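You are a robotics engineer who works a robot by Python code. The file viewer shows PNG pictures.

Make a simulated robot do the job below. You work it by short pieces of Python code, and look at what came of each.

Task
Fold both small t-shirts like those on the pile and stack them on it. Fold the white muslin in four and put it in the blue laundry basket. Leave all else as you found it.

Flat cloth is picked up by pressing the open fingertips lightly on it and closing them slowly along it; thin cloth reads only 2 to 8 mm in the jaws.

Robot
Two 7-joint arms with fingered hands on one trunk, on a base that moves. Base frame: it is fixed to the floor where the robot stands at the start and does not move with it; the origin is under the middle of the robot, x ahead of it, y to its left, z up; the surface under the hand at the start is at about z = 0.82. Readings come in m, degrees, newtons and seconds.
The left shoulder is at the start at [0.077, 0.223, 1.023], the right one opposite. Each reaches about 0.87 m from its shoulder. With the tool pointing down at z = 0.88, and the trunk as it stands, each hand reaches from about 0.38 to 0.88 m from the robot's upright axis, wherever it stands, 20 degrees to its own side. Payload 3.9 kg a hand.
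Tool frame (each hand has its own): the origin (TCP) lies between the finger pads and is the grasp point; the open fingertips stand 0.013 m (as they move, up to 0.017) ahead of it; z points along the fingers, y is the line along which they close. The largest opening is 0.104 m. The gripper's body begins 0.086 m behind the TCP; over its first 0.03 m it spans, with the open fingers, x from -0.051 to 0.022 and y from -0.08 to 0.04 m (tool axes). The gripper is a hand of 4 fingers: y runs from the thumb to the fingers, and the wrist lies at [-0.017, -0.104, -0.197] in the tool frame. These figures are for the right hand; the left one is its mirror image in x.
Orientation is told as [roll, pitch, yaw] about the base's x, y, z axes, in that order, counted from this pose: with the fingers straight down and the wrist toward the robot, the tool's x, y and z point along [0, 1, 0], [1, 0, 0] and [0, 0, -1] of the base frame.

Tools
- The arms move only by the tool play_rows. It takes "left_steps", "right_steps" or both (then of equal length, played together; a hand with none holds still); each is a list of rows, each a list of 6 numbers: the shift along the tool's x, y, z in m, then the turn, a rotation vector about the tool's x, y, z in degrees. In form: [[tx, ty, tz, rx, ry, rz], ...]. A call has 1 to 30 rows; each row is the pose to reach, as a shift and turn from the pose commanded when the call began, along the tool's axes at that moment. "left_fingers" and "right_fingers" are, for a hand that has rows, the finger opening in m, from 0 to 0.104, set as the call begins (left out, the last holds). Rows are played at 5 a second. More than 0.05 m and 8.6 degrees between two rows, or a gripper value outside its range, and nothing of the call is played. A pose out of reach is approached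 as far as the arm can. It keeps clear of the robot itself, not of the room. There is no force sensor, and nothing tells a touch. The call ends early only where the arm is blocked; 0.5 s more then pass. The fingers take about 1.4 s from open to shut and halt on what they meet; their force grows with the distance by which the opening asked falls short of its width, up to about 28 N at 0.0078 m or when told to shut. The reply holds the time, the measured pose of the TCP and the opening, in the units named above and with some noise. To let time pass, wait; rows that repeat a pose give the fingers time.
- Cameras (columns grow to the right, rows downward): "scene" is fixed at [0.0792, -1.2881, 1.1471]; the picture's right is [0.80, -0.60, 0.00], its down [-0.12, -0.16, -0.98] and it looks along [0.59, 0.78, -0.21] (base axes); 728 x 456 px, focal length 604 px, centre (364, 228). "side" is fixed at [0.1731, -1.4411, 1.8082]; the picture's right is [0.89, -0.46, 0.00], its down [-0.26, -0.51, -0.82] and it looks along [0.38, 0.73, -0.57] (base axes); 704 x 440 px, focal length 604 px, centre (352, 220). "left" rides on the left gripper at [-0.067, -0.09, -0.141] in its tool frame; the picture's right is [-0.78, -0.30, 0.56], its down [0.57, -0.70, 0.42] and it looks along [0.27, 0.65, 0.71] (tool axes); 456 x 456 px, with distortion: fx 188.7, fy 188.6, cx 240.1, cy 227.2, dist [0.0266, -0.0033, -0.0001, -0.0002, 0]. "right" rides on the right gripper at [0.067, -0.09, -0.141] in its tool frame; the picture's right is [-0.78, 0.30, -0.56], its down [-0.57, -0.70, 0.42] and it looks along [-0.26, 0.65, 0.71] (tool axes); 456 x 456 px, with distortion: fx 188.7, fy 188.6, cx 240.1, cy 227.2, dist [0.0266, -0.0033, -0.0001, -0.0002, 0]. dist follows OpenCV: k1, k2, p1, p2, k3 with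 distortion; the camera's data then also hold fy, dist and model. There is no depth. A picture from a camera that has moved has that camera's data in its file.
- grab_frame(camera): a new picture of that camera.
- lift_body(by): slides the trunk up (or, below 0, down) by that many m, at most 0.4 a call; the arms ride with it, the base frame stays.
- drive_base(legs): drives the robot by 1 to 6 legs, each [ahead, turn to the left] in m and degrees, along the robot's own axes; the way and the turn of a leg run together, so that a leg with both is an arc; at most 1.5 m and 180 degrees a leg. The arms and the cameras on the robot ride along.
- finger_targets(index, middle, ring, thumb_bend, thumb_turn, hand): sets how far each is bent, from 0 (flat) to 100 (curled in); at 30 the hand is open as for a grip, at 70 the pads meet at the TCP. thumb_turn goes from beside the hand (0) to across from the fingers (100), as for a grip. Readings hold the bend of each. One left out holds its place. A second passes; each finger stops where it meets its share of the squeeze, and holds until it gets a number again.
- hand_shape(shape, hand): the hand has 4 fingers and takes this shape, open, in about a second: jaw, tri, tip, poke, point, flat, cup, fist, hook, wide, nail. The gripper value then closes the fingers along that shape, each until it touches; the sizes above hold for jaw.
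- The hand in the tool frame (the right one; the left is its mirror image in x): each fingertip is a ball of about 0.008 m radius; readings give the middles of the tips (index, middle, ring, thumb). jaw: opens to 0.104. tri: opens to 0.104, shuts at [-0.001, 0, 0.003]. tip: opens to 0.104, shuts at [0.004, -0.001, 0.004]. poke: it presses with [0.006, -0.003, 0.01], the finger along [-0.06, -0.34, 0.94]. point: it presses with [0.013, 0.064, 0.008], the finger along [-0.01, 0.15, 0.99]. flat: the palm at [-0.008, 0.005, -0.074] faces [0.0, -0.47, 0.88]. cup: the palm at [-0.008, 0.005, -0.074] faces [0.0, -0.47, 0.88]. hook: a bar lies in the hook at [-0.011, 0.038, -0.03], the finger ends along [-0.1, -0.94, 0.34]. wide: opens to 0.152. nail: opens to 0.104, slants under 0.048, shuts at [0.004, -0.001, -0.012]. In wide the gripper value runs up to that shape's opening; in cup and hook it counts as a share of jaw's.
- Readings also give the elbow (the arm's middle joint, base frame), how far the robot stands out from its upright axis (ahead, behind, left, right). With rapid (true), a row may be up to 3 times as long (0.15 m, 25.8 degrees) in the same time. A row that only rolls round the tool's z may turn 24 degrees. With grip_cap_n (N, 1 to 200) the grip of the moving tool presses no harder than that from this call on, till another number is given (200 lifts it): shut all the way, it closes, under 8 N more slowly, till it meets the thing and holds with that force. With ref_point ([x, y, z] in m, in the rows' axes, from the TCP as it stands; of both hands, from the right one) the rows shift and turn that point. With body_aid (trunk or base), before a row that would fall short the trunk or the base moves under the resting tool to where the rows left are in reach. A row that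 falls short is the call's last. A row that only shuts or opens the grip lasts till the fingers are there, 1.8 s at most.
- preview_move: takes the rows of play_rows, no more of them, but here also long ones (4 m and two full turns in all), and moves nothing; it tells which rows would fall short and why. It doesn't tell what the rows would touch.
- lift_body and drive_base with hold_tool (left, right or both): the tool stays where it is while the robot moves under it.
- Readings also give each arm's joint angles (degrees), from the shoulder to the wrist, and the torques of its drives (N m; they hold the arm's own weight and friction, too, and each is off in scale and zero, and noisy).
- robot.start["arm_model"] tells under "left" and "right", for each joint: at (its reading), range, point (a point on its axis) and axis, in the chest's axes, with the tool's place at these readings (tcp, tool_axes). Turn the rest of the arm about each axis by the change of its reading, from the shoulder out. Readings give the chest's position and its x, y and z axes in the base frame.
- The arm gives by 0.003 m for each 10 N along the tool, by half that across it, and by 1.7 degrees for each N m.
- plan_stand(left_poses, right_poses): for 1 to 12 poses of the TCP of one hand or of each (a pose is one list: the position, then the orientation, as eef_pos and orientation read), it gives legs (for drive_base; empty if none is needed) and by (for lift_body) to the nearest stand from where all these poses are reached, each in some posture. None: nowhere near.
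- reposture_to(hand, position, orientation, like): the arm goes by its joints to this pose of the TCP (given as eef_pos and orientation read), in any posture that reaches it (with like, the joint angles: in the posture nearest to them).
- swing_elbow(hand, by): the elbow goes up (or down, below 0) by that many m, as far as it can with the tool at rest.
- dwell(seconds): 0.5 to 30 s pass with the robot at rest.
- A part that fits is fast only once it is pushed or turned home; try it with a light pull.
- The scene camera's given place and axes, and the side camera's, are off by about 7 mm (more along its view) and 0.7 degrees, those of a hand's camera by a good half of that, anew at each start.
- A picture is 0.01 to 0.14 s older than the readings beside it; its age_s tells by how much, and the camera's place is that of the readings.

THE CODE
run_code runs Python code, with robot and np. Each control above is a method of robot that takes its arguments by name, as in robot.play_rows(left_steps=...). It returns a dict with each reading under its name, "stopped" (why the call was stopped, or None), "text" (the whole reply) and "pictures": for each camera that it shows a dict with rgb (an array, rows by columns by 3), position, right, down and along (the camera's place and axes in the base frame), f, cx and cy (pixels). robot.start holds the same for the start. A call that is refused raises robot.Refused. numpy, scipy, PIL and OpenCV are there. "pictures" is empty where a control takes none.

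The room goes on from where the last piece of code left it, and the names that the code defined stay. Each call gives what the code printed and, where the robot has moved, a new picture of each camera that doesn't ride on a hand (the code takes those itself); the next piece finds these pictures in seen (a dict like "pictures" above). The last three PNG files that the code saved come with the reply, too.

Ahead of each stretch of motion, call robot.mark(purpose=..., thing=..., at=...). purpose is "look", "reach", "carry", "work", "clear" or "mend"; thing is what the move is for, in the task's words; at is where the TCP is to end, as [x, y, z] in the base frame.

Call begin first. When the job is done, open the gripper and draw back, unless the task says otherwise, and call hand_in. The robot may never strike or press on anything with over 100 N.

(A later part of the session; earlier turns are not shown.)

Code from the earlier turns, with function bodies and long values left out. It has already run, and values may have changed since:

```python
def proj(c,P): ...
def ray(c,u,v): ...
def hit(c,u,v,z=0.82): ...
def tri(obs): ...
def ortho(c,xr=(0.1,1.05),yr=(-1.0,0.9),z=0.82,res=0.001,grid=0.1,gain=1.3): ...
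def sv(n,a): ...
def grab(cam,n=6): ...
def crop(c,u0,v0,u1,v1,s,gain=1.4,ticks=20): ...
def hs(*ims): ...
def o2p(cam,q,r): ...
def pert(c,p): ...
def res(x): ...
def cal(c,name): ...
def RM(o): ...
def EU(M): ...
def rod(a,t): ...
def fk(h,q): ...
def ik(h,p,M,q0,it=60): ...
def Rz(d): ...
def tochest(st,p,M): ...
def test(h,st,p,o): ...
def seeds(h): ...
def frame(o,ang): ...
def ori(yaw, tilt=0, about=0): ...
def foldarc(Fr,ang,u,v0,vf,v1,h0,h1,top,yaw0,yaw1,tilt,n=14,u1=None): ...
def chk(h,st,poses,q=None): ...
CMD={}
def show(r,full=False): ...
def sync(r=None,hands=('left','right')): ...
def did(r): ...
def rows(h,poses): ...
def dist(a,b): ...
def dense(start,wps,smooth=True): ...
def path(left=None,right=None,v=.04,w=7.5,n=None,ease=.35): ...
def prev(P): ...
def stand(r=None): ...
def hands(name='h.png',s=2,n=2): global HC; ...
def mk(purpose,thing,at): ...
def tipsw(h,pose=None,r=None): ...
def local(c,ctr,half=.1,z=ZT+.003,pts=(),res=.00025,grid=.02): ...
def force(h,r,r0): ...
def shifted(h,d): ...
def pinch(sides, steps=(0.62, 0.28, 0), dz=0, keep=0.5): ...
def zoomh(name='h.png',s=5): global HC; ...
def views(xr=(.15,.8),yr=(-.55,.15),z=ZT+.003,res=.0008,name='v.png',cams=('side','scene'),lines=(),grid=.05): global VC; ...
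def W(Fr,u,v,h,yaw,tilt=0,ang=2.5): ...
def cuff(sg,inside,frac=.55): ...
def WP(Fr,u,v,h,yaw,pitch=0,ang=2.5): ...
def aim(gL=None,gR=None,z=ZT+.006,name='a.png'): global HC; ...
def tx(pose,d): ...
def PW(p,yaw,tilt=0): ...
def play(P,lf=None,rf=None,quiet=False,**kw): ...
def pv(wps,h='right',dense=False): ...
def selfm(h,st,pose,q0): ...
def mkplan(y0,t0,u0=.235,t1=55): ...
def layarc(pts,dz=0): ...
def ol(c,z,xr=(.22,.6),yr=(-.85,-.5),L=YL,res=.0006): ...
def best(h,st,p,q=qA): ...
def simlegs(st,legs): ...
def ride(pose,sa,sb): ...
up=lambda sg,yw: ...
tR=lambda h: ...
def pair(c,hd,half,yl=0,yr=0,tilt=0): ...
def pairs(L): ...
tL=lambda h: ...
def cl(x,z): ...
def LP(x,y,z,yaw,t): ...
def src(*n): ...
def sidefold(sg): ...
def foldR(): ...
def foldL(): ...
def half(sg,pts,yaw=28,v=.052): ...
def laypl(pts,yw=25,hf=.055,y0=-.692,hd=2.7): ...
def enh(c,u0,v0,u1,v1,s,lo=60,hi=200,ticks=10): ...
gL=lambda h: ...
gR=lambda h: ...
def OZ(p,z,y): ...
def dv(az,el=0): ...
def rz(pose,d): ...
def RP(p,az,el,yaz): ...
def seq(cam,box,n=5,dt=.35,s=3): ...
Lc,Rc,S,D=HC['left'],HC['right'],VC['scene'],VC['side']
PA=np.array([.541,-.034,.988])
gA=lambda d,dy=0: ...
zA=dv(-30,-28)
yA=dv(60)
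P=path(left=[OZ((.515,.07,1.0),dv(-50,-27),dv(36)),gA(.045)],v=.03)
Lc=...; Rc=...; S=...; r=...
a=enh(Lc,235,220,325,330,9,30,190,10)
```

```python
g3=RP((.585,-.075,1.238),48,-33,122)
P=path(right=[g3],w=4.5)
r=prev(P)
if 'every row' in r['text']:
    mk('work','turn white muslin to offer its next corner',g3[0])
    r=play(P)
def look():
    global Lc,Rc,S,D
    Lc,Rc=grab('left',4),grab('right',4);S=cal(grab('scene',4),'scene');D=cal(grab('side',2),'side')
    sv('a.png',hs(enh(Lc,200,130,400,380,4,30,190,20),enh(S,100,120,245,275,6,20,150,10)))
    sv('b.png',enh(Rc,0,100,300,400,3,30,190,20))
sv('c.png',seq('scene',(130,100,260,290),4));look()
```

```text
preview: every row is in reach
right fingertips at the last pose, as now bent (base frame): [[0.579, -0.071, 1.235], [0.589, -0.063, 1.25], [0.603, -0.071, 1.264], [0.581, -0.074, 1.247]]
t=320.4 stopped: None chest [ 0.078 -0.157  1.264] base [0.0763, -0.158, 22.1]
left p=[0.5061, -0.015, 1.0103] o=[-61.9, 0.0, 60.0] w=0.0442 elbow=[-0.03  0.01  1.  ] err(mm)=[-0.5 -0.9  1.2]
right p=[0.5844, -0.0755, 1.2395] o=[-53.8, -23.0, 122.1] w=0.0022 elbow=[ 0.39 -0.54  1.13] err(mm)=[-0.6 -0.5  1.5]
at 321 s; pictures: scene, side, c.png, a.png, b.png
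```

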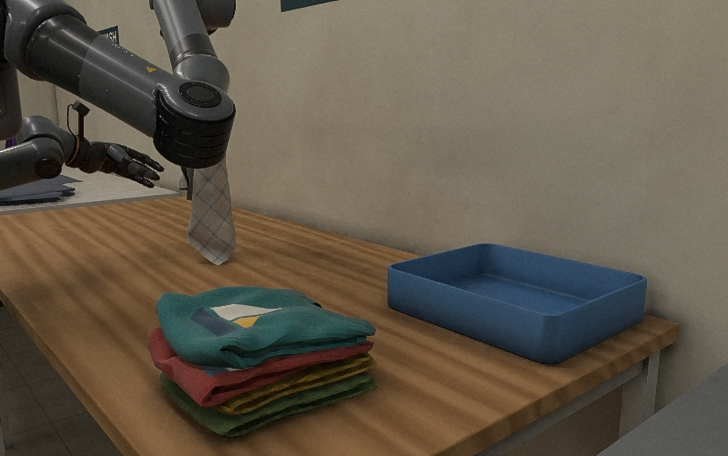

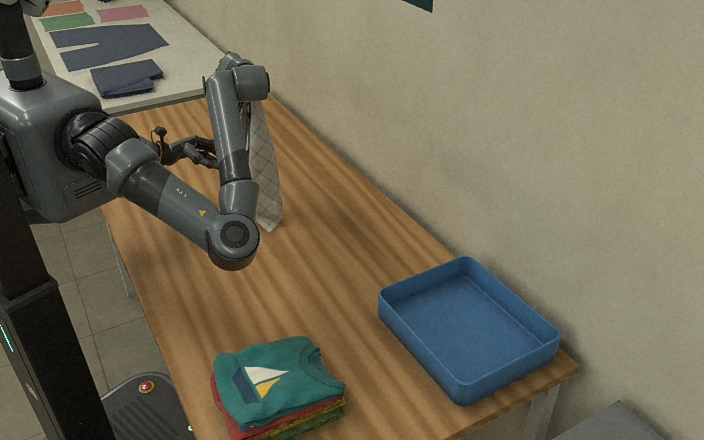

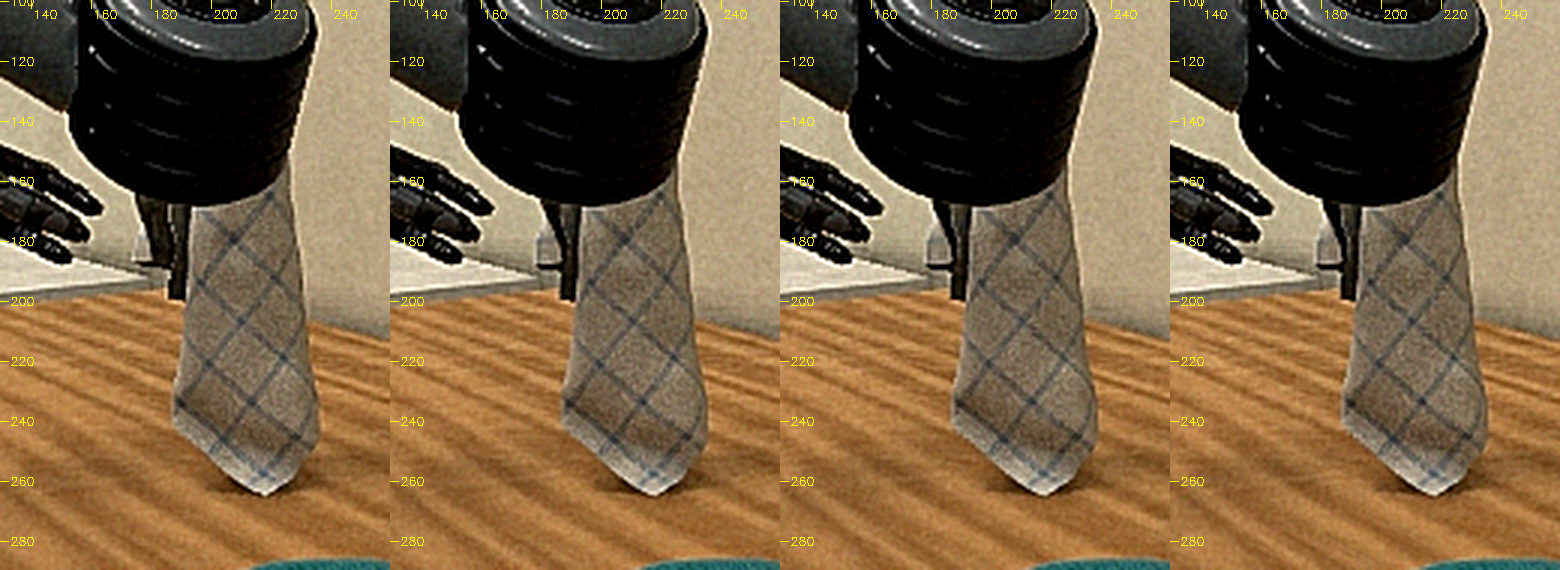

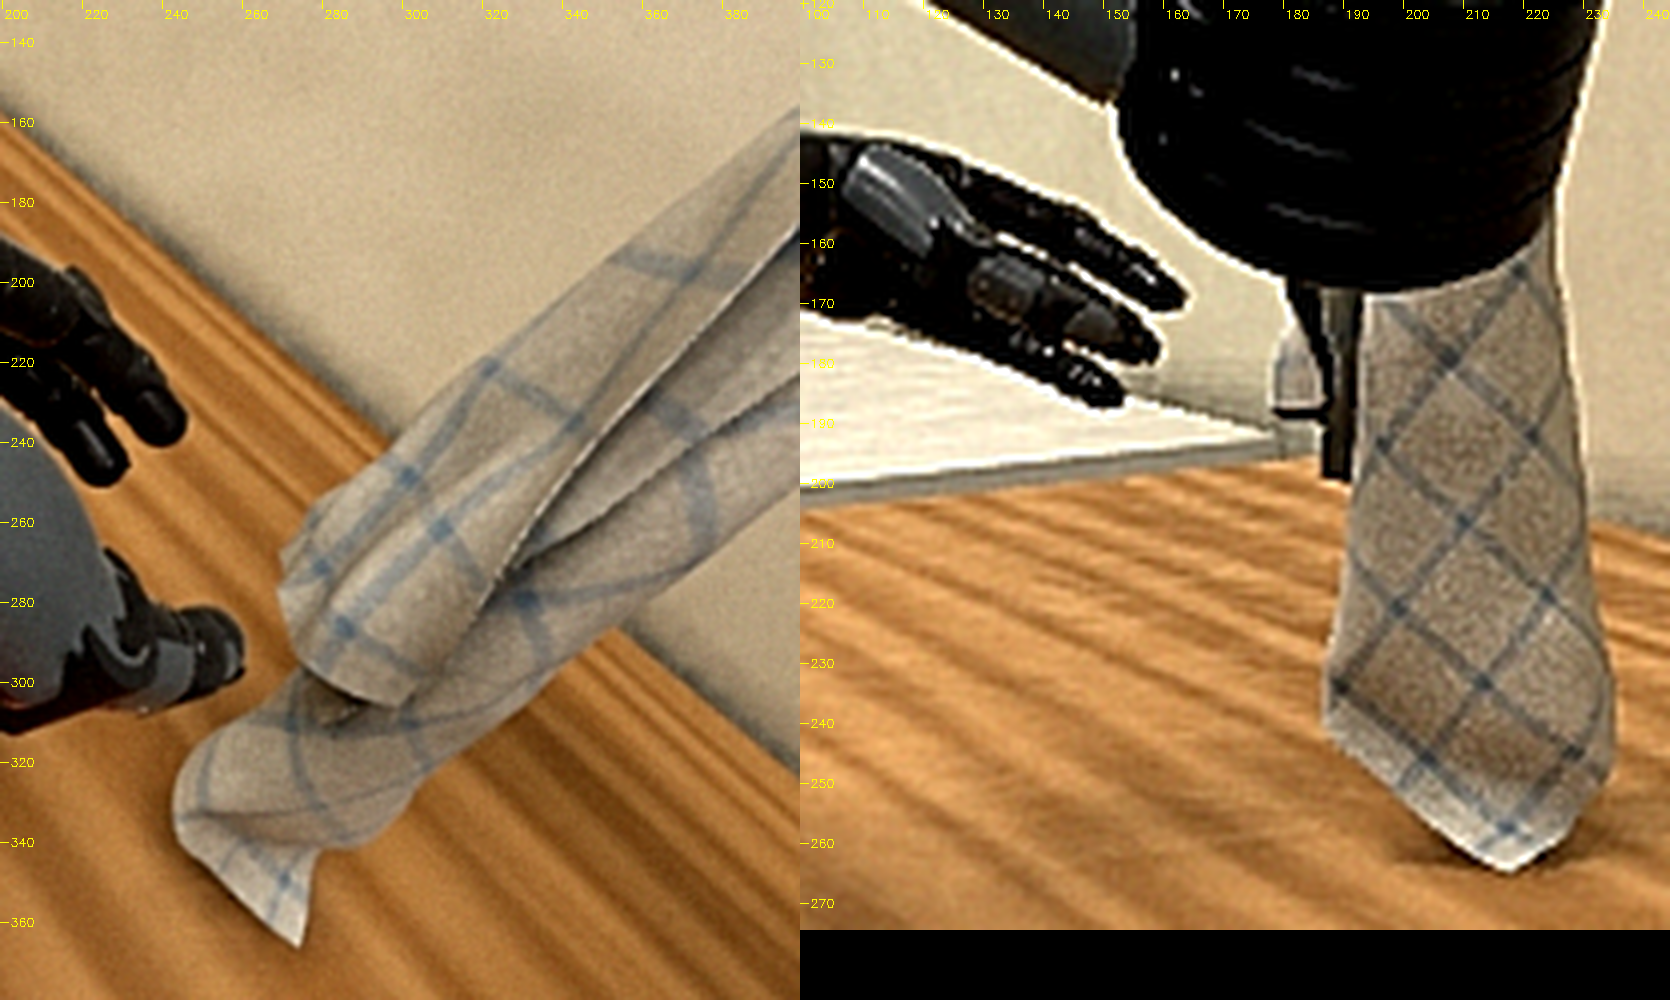

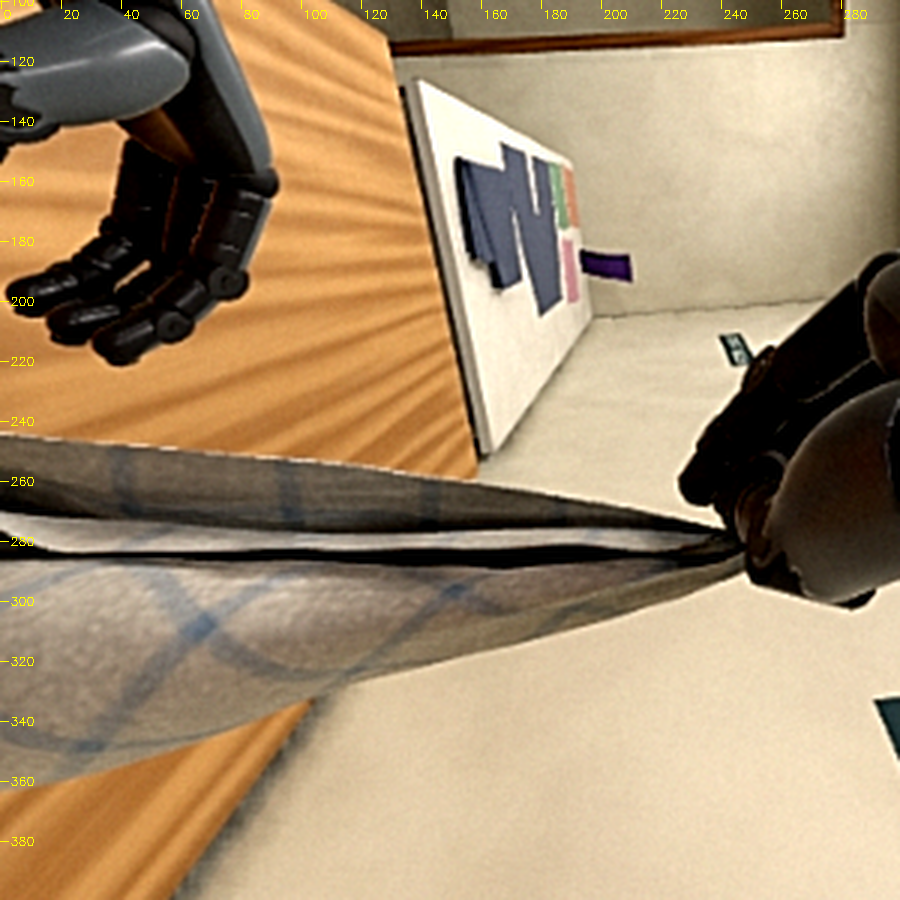

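```python
Lc,Rc=grab('left',8),grab('right',4);S=cal(grab('scene',10),'scene');D=cal(grab('side',10),'side')
sv('a.png',hs(enh(Lc,255,215,355,330,8,30,190,10),enh(S,165,155,205,210,16,20,150,5)))
sv('b.png',enh(D,200,100,300,240,6,20,170,10))
for u,v in((300,306),(285,287),(274,294),(309,261),(324,274),(282,309),(270,278)):
    d=ray(Lc,u,v);print((u,v),[(np.round(Lc['position']+d*t,3).tolist(),proj(S,Lc['position']+d*t).round(1).tolist()) for t in(.23,.25,.27,.29)])
```

```text
(300, 306) [([0.553, -0.084, 0.987], [187.0, 184.4]), ([0.568, -0.087, 0.974], [194.9, 190.1]), ([0.583, -0.09, 0.961], [202.7, 195.8]), ([0.598, -0.093, 0.948], [210.3, 201.4])]
(285, 287) [([0.557, -0.06, 0.987], [184.4, 182.8]), ([0.572, -0.061, 0.975], [191.9, 188.3]), ([0.588, -0.062, 0.962], [199.3, 193.7]), ([0.603, -0.063, 0.949], [206.6, 199.1])]
(274, 294) [([0.548, -0.057, 0.977], [179.7, 188.1]), ([0.562, -0.058, 0.963], [186.9, 194.0]), ([0.576, -0.058, 0.949], [194.0, 199.9]), ([0.591, -0.059, 0.935], [200.9, 205.6])]
(309, 261) [([0.58, -0.059, 1.02], [193.8, 166.5]), ([0.597, -0.06, 1.01], [202.1, 170.8]), ([0.615, -0.061, 1.0], [210.1, 174.9]), ([0.632, -0.062, 0.99], [218.0, 179.0])]
(324, 274) [([0.579, -0.079, 1.021], [196.9, 166.7]), ([0.596, -0.082, 1.011], [205.5, 171.1]), ([0.613, -0.084, 1.001], [213.9, 175.3]), ([0.63, -0.087, 0.991], [222.2, 179.5])]
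(282, 309) [([0.543, -0.073, 0.974], [180.7, 190.4]), ([0.557, -0.075, 0.96], [188.1, 196.6]), ([0.571, -0.078, 0.946], [195.3, 202.7]), ([0.585, -0.08, 0.932], [202.5, 208.7])]
(270, 278) [([0.554, -0.042, 0.983], [179.8, 183.8]), ([0.569, -0.041, 0.97], [186.9, 189.4]), ([0.584, -0.041, 0.957], [193.9, 194.8]), ([0.599, -0.04, 0.944], [200.7, 200.2])]
at 321 s; pictures: a.png, b.png
```

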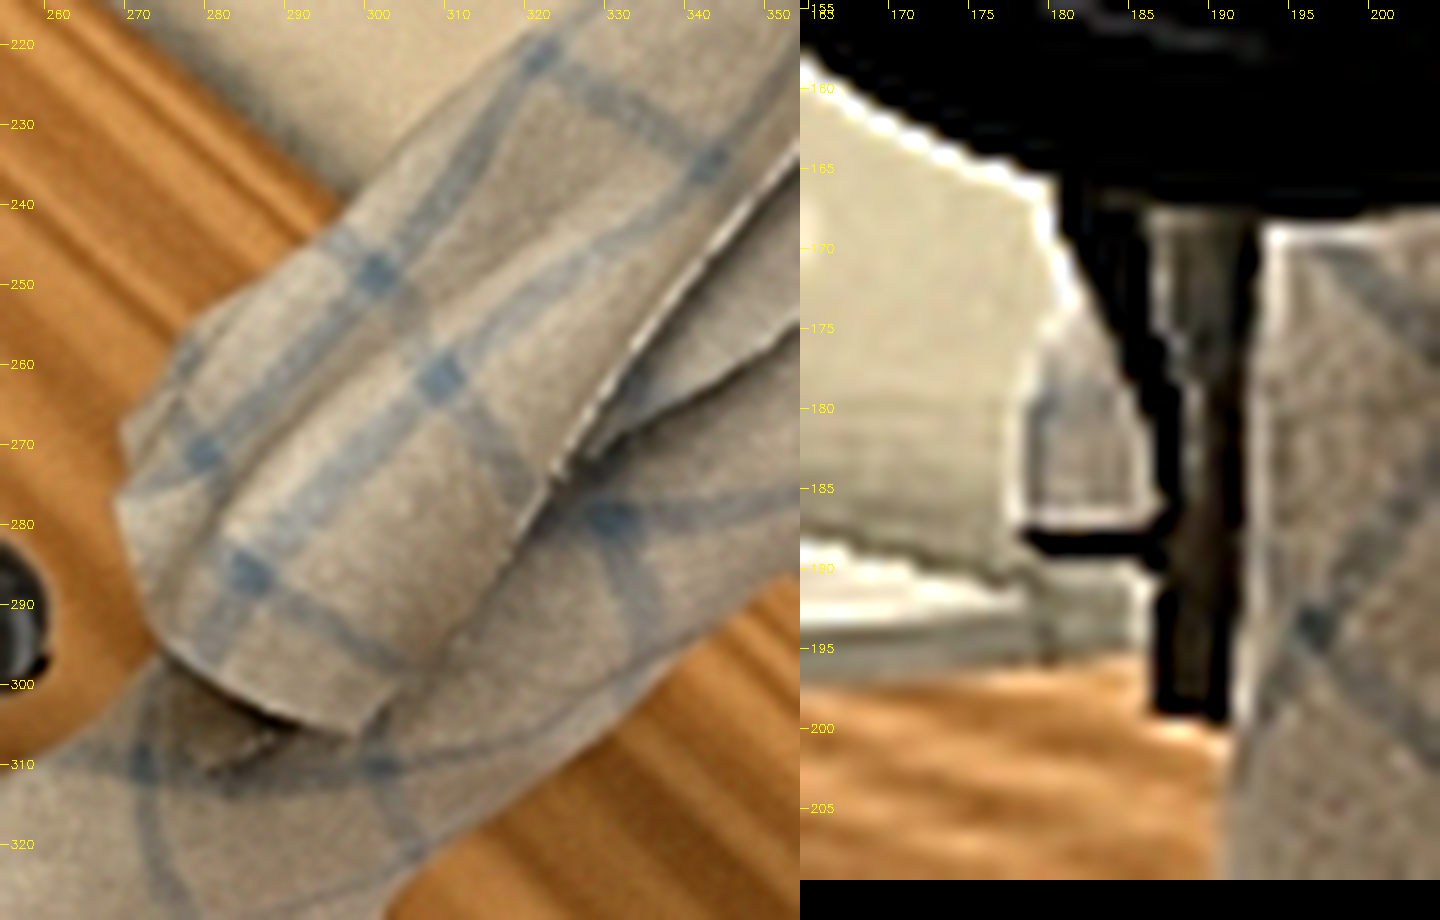

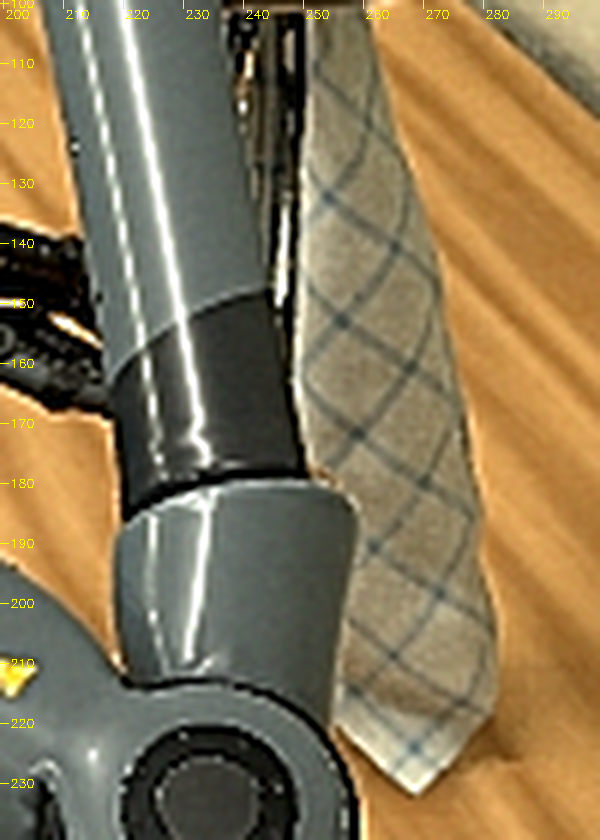

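```python
def curve3(c1,L1,c2,L2):
    L2=np.array(L2,float);t=np.linspace(0,len(L2)-1,200);Q2=np.stack([np.interp(t,range(len(L2)),L2[:,i]) for i in(0,1)],1);out=[]
    for u,v in L1:
        b=min((tri([(c1,u,v),(c2,*q)]) for q in Q2),key=lambda x:x[1][0]);out.append((b[0].round(3),round(b[1][0],4)))
    return out
sv('a.png',hs(enh(Lc,290,100,456,310,5,30,190,20),enh(Rc,0,220,200,330,5,20,160,20)))
print('A edge');[print(x) for x in curve3(Lc,[(322,274),(334,257),(350,238),(370,216),(398,188)],Rc,[(0,244.5),(40,247),(95,252),(143,257),(187,265),(235,275)])]
print('B edge');[print(x) for x in curve3(Lc,[(330,269),(345,259),(370,241),(398,224)],Rc,[(0,277),(15,283),(50,283),(100,282),(160,282),(235,282)])]
print(Rc['position'],Lc['position'])
```

```text
A edge
(array([ 0.547, -0.071,  1.041]), np.float64(0.0028))
(array([ 0.55 , -0.069,  1.057]), np.float64(0.0))
(array([ 0.555, -0.066,  1.077]), np.float64(0.0))
(array([ 0.561, -0.065,  1.099]), np.float64(0.0001))
(array([ 0.566, -0.064,  1.124]), np.float64(0.0001))
B edge
(array([ 0.573, -0.076,  1.036]), np.float64(0.0033))
(array([ 0.576, -0.08 ,  1.051]), np.float64(0.0))
(array([ 0.58 , -0.082,  1.078]), np.float64(0.0001))
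(array([ 0.58 , -0.085,  1.102]), np.float64(0.0002))
[ 0.5039 -0.2362  1.2311] [ 0.3817 -0.0468  1.1356]
at 321 s; pictures: a.png
```

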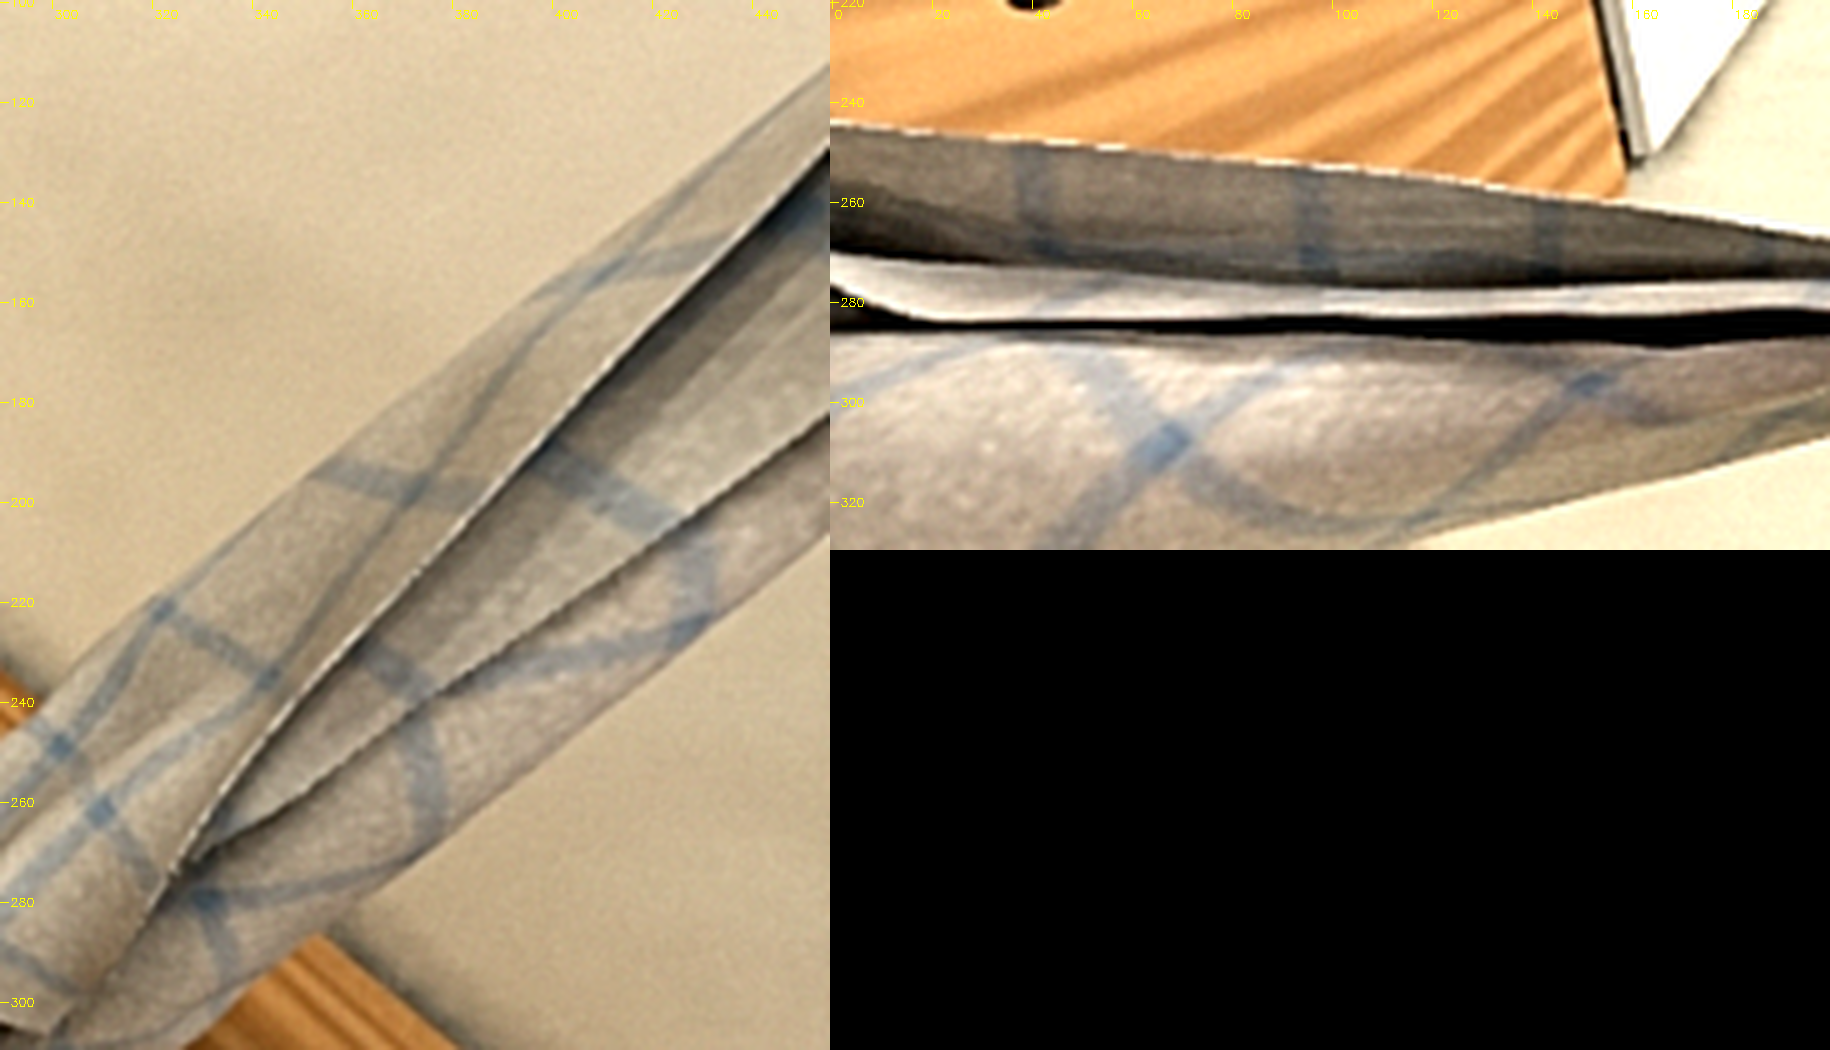

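```python
zA=dv(-24,-20);yA=dv(66);PA=np.array([.564,-.063,1.052])
P=path(left=[gA(.04,-.002),gA(0)],v=.018)
r=prev(P)
if 'every row' in r['text']:
    mk('reach','hem of white muslin',PA)
    r=play(P,lf=.036)
    Lc,Rc=grab('left',4),grab('right',4)
    sv('a.png',hs(enh(Lc,190,170,370,350,5,30,190,20),enh(Rc,0,160,180,340,5,20,160,20)))
```

```text
preview: every row is in reach
left fingertips at the last pose, as now bent (base frame): [[0.582, -0.039, 1.061], [0.576, -0.036, 1.042], [0.566, -0.032, 1.024], [0.553, -0.093, 1.053]]
t=322.9 stopped: None chest [ 0.078 -0.157  1.264] base [0.0763, -0.158, 22.1]
left p=[0.5635, -0.0636, 1.0534] o=[-69.8, 0.1, 65.8] w=0.0365 elbow=[0.08 0.09 0.97] err(mm)=[-0.5 -0.6  1.4]
right p=[0.5843, -0.0756, 1.2396] o=[-53.9, -22.9, 122.1] w=0.0022 elbow=[ 0.39 -0.54  1.13] err(mm)=[-0.7 -0.6  1.6]
at 323 s; pictures: scene, side, a.png
```

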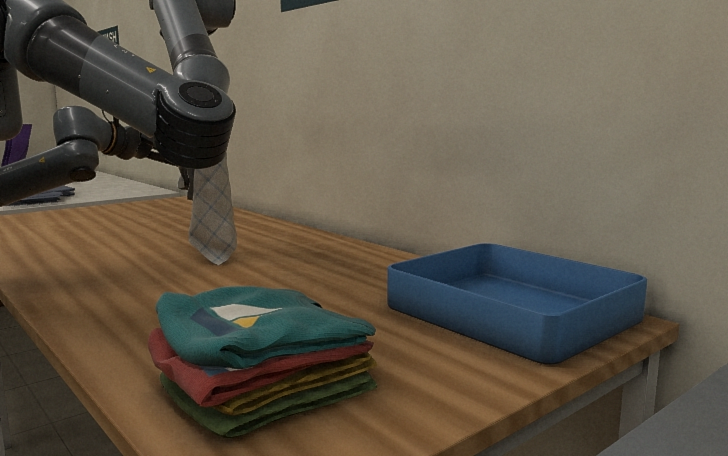

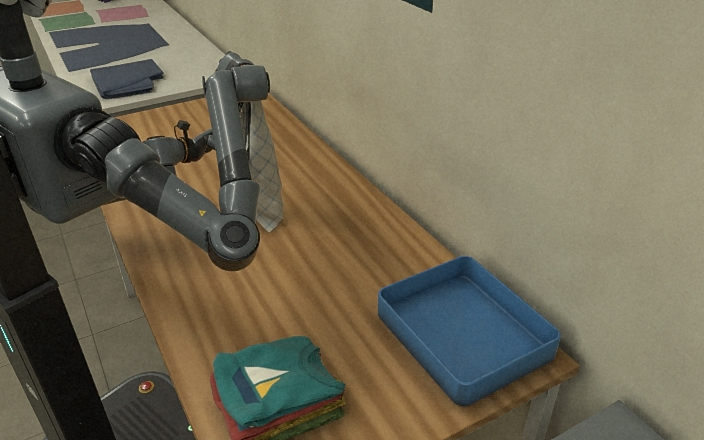

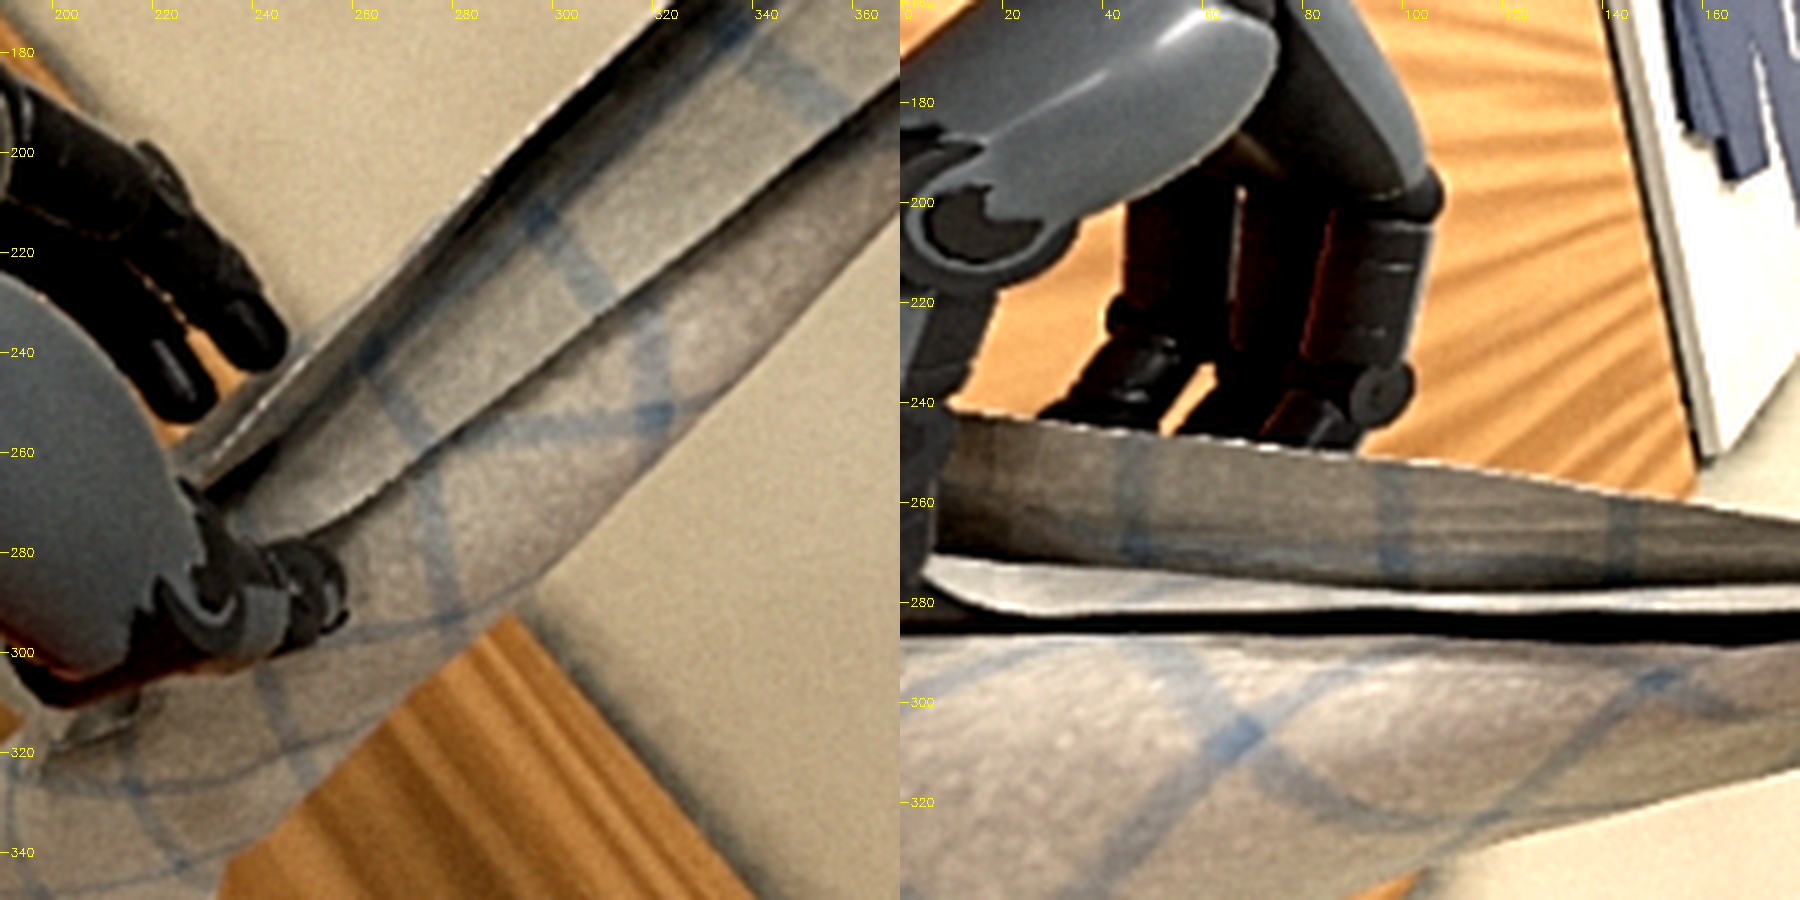

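```python
mk('work','pinch hem of white muslin',PA)
r=play({'left':[CMD['left']]},lf=0,grip_cap_n=1.5);show(r,True);r0=r
Lc,Rc=grab('left',4),grab('right',4)
sv('a.png',hs(enh(Lc,190,170,370,350,5,30,190,20),enh(Rc,0,160,180,340,5,20,160,20)))
```

```text
t=324.0 stopped: None chest [ 0.078 -0.157  1.264] base [0.0763, -0.158, 22.1]
left p=[0.5636, -0.0636, 1.0534] o=[-69.7, 0.1, 65.8] w=0.0116 elbow=[0.08 0.09 0.97] err(mm)=[-0.4 -0.6  1.4]
right p=[0.5846, -0.0755, 1.2395] o=[-53.9, -22.9, 122.1] w=0.0022 elbow=[ 0.39 -0.54  1.13] err(mm)=[-0.4 -0.5  1.5]
t=324.0 stopped: None chest [ 0.078 -0.157  1.264] base [0.0763, -0.158, 22.1]
left p=[0.5636, -0.0636, 1.0534] o=[-69.7, 0.1, 65.8] w=0.0116 elbow=[0.08 0.09 0.97] err(mm)=[-0.4 -0.6  1.4]
   q [1.0, 5.4, -58.1, 113.0, -55.3, -62.2, 135.4] 
   tau [6.91, -5.37, 1.05, 10.45, -1.61, 0.6, -0.08] 
   tips [[-0.0075, 0.0122, 0.0039], [0.0106, 0.0127, 0.0041], [0.0293, 0.0113, 0.0003], [-0.0003, -0.0161, 0.003]] [66.0, 67.0, 67.0, 64.0, 100.0]
right p=[0.5846, -0.0755, 1.2395] o=[-53.9, -22.9, 122.1] w=0.0022 elbow=[ 0.39 -0.54  1.13] err(mm)=[-0.4 -0.5  1.5]
   q [11.7, 58.8, 6.6, 143.1, 88.5, -46.7, -52.4] 
   tau [8.47, 5.97, 6.27, 1.44, -0.38, 1.3, 0.1] 
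   tips [[0.0074, 0.0049, 0.0017], [-0.0113, 0.0116, 0.0052], [-0.0298, 0.0035, -0.0008], [-0.0036, 0.0061, -0.0035]] [71.0, 66.0, 71.0, 75.0, 100.0]
at 324 s; pictures: scene, side, a.png
```

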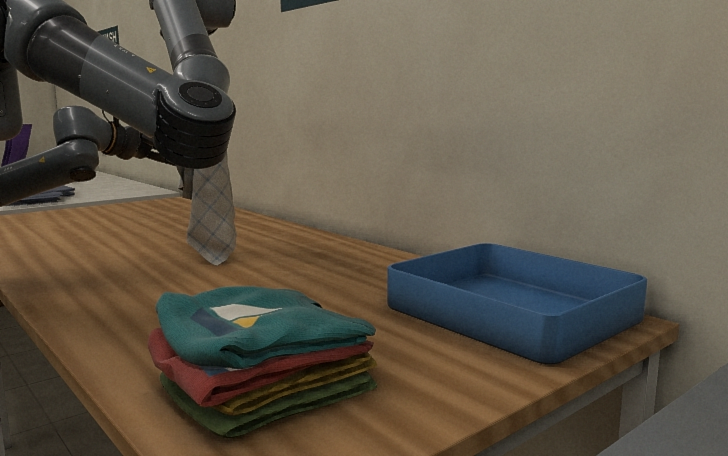

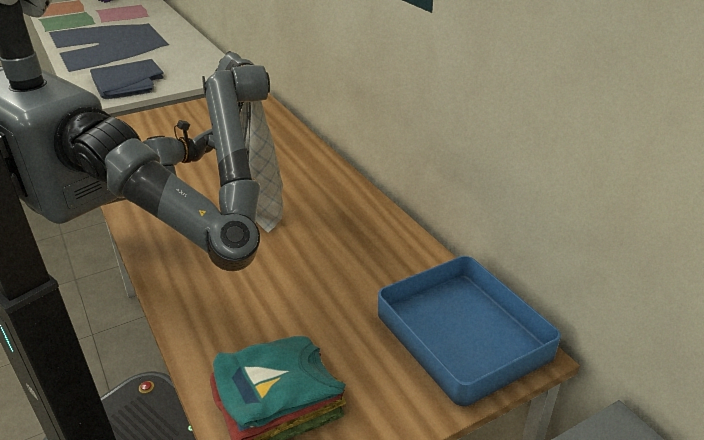

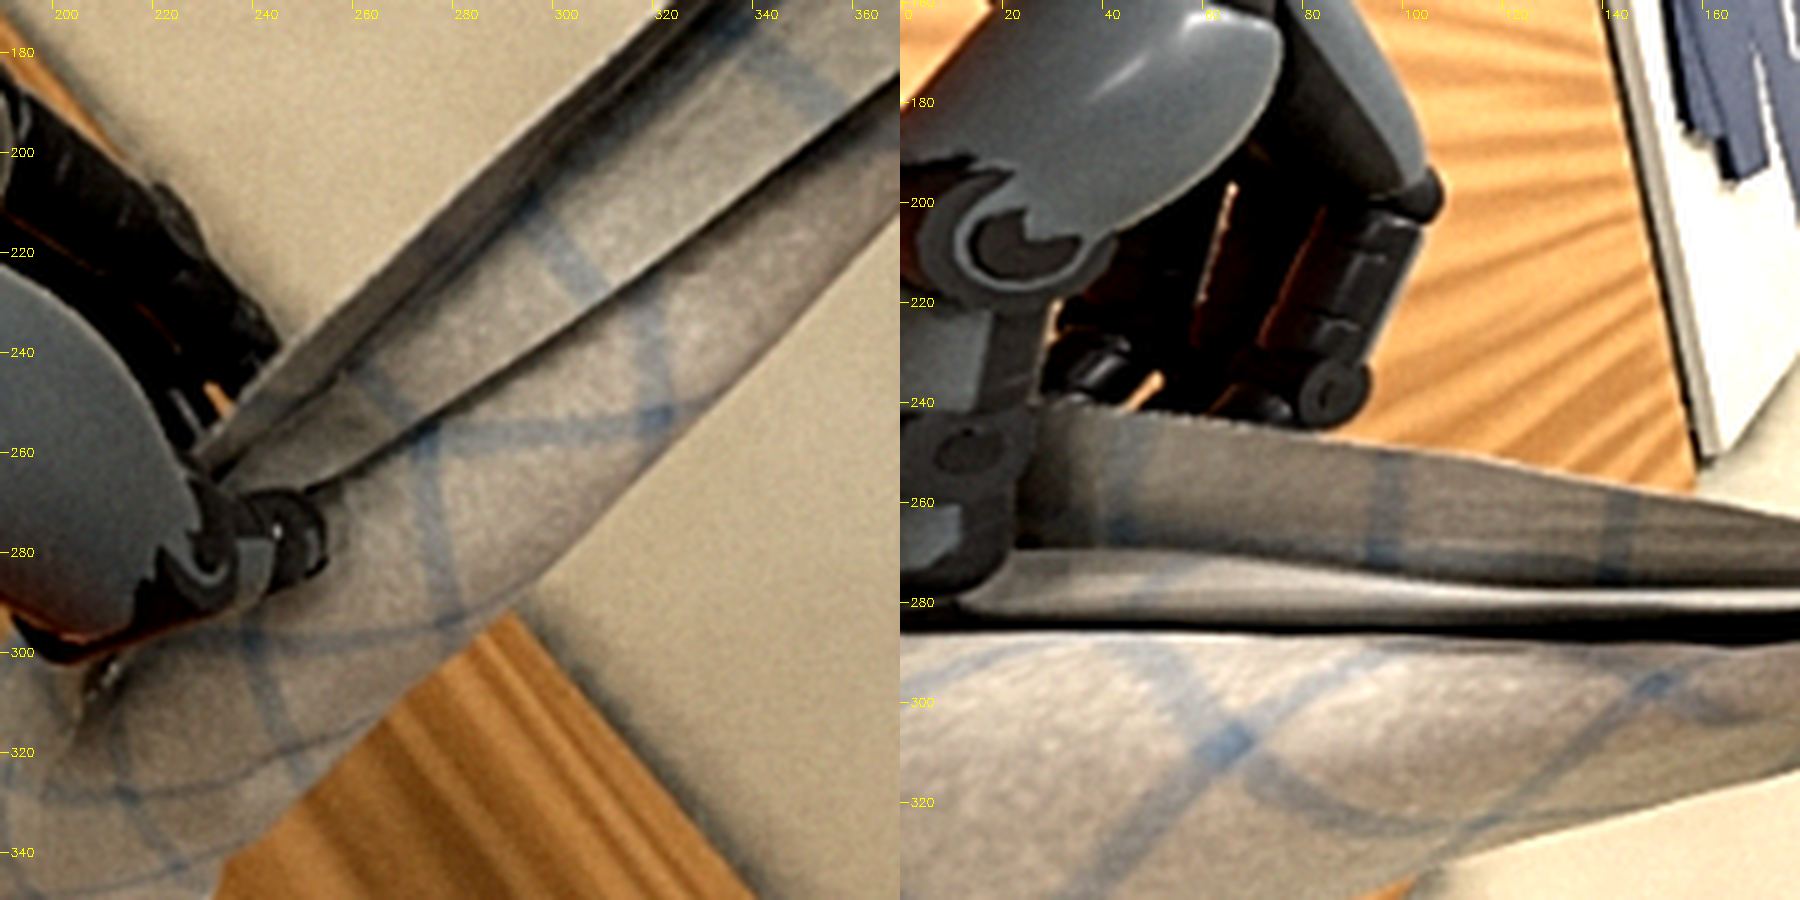

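```python
RT=CMD['right'][0]
def along(L,d): d=np.array(d,float);return OZ(RT+L*d/np.linalg.norm(d),zA,yA)
print(np.linalg.norm(PA-RT))
mk('work','slide along hem of white muslin to its corner',along(.247,(-.055,.04,-.24))[0])
P={'left':[CMD['left']]*3+path(left=[along(.215,(-.042,.028,-.21))],v=.006)['left']}
r=play(P);print(force('left',r,r0),force('right',r,r0),r['left_fingertips'])
Lc,Rc=grab('left',4),grab('right',4);S=cal(grab('scene',4),'scene')
sv('a.png',hs(enh(Lc,170,170,350,350,5,30,190,20),enh(Rc,0,160,180,340,5,20,160,20)))
sv('b.png',enh(S,130,140,245,275,6,20,150,10))
```

```text
0.18756598838808697
t=326.4 stopped: None chest [ 0.078 -0.157  1.264] base [0.0763, -0.158, 22.1]
left p=[0.5424, -0.0479, 1.0316] o=[-69.8, 0.2, 65.8] w=0.0000 elbow=[0.06 0.12 0.98] err(mm)=[-0.8 -0.8  2.6]
right p=[0.5842, -0.0754, 1.2386] o=[-53.8, -23.0, 122.1] w=0.0021 elbow=[ 0.39 -0.54  1.13] err(mm)=[-0.8 -0.4  0.6]
[ 1.6 -2.5  4.1] [-0.3  0.7 -3.2] [[-0.0072, 0.0019, 0.0029], [0.0105, 0.0033, 0.0041], [0.0295, 0.0012, -0.0003], [0.0, -0.0122, 0.0037]]
at 327 s; pictures: scene, side, a.png, b.png
```

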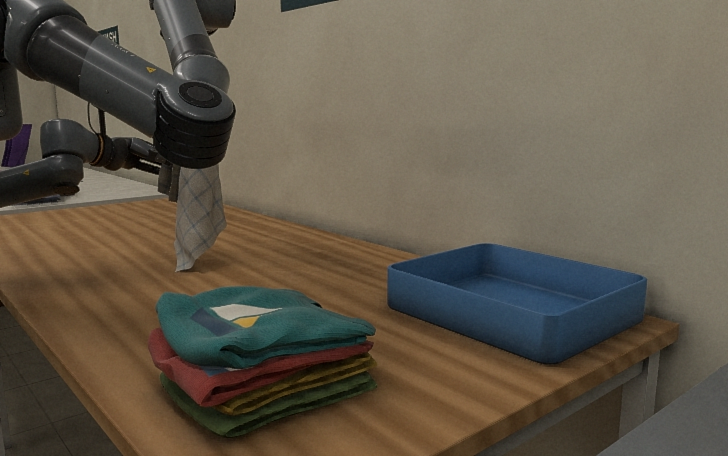

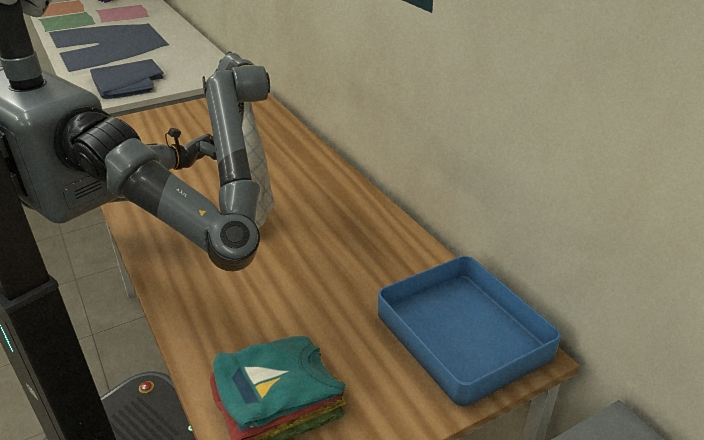

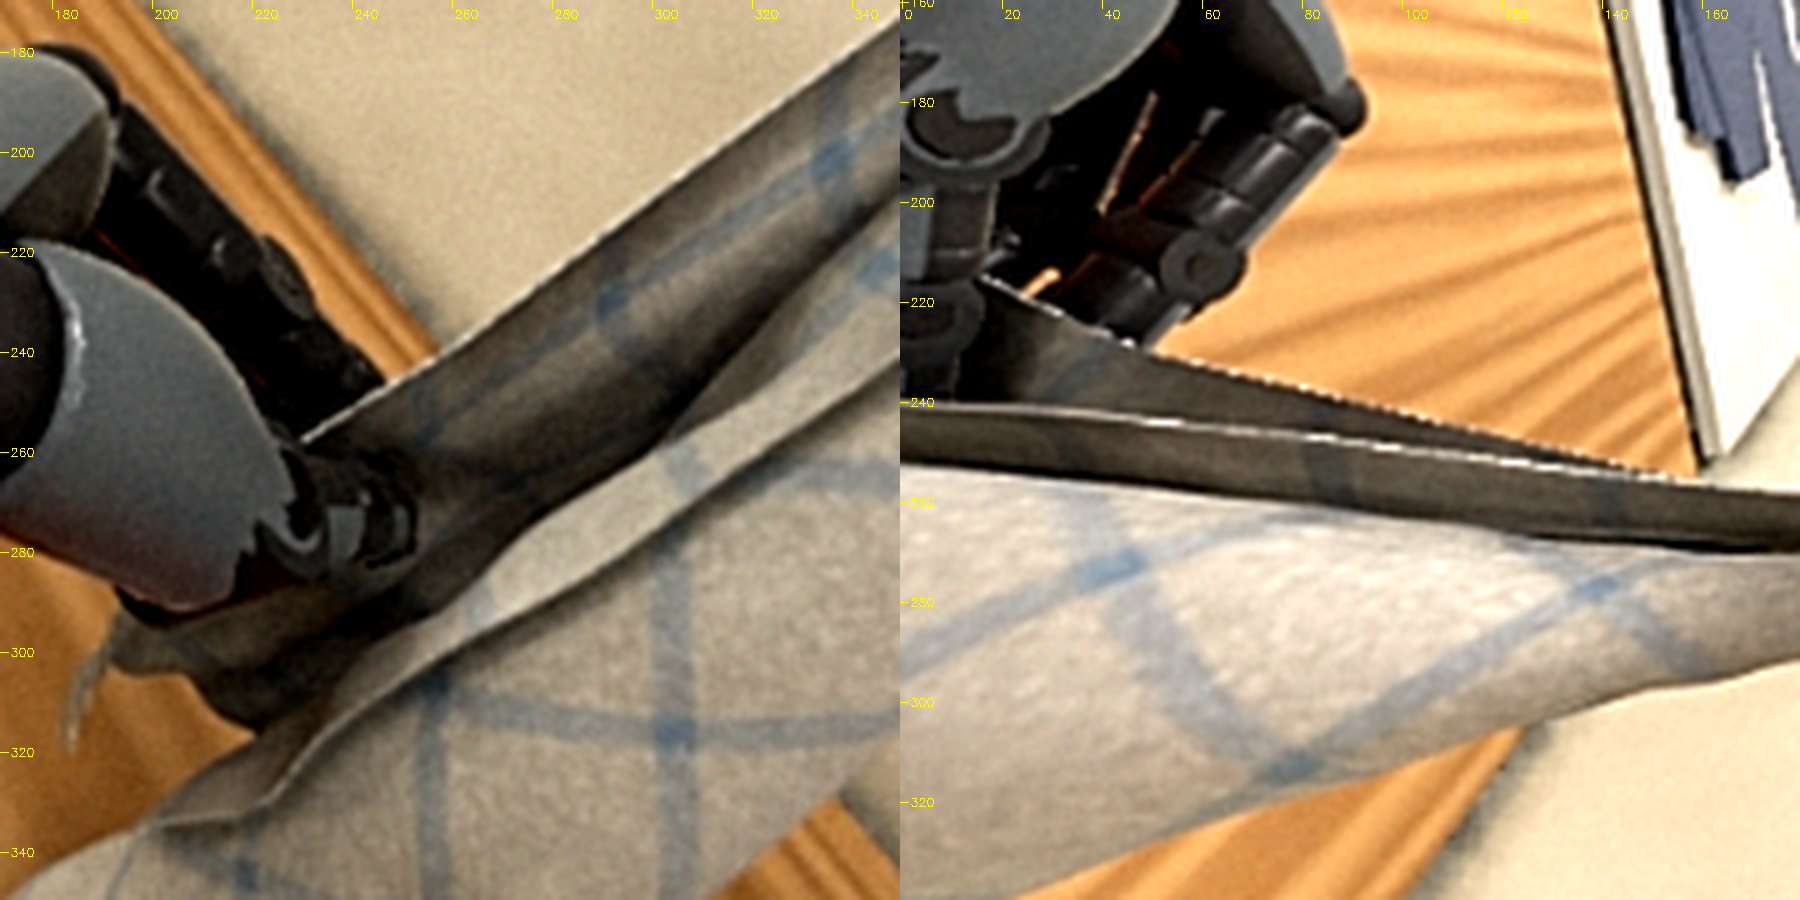

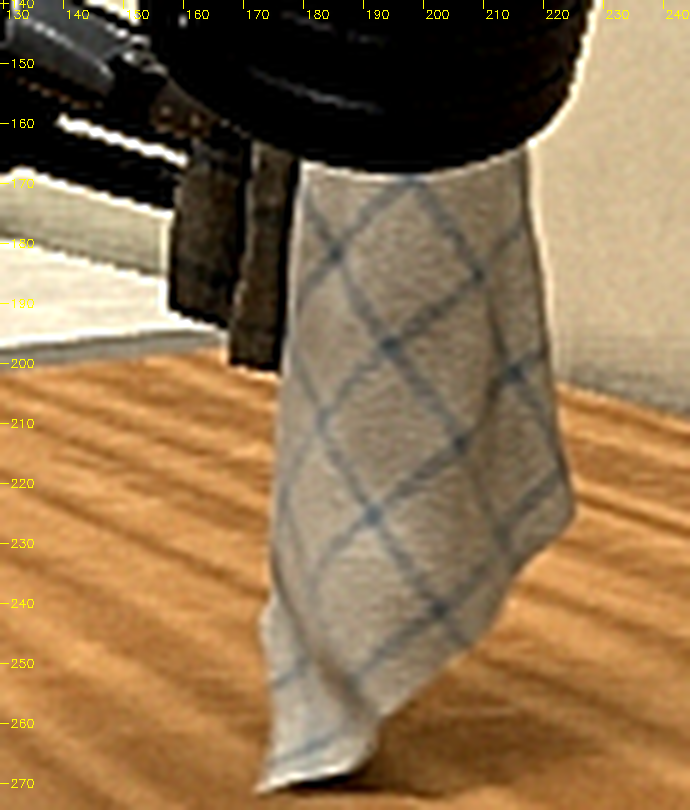

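```python
sv('a.png',hs(enh(Rc,140,200,300,330,6,10,130,20),enh(grab('right',1),0,0,456,456,1.7,20,190,50)))
for n,o in {'A':[(Lc,184,319),(S,158,191)],'B':[(Lc,201,334),(S,168,200)]}.items():
    p,e=tri(o);print(n,p.round(3),np.round(e,4),((p-CMD['left'][0])@CMD['left'][1]).round(3))
r=robot.preview_move(left_steps=[[0,0,0,0,0,0]]);print(list(r.keys()))
```

```text
A [ 0.503 -0.055  0.975] [0.0009 0.0009] [ 0.063 -0.023 -0.013]
B [ 0.518 -0.072  0.958] [0.003 0.003] [ 0.071 -0.033  0.013]
['stopped', 'text', 'every row is in reach', 'left fingertips at the last pose, as now bent (base frame)', 'pictures']
at 327 s; pictures: scene, side, a.png
```

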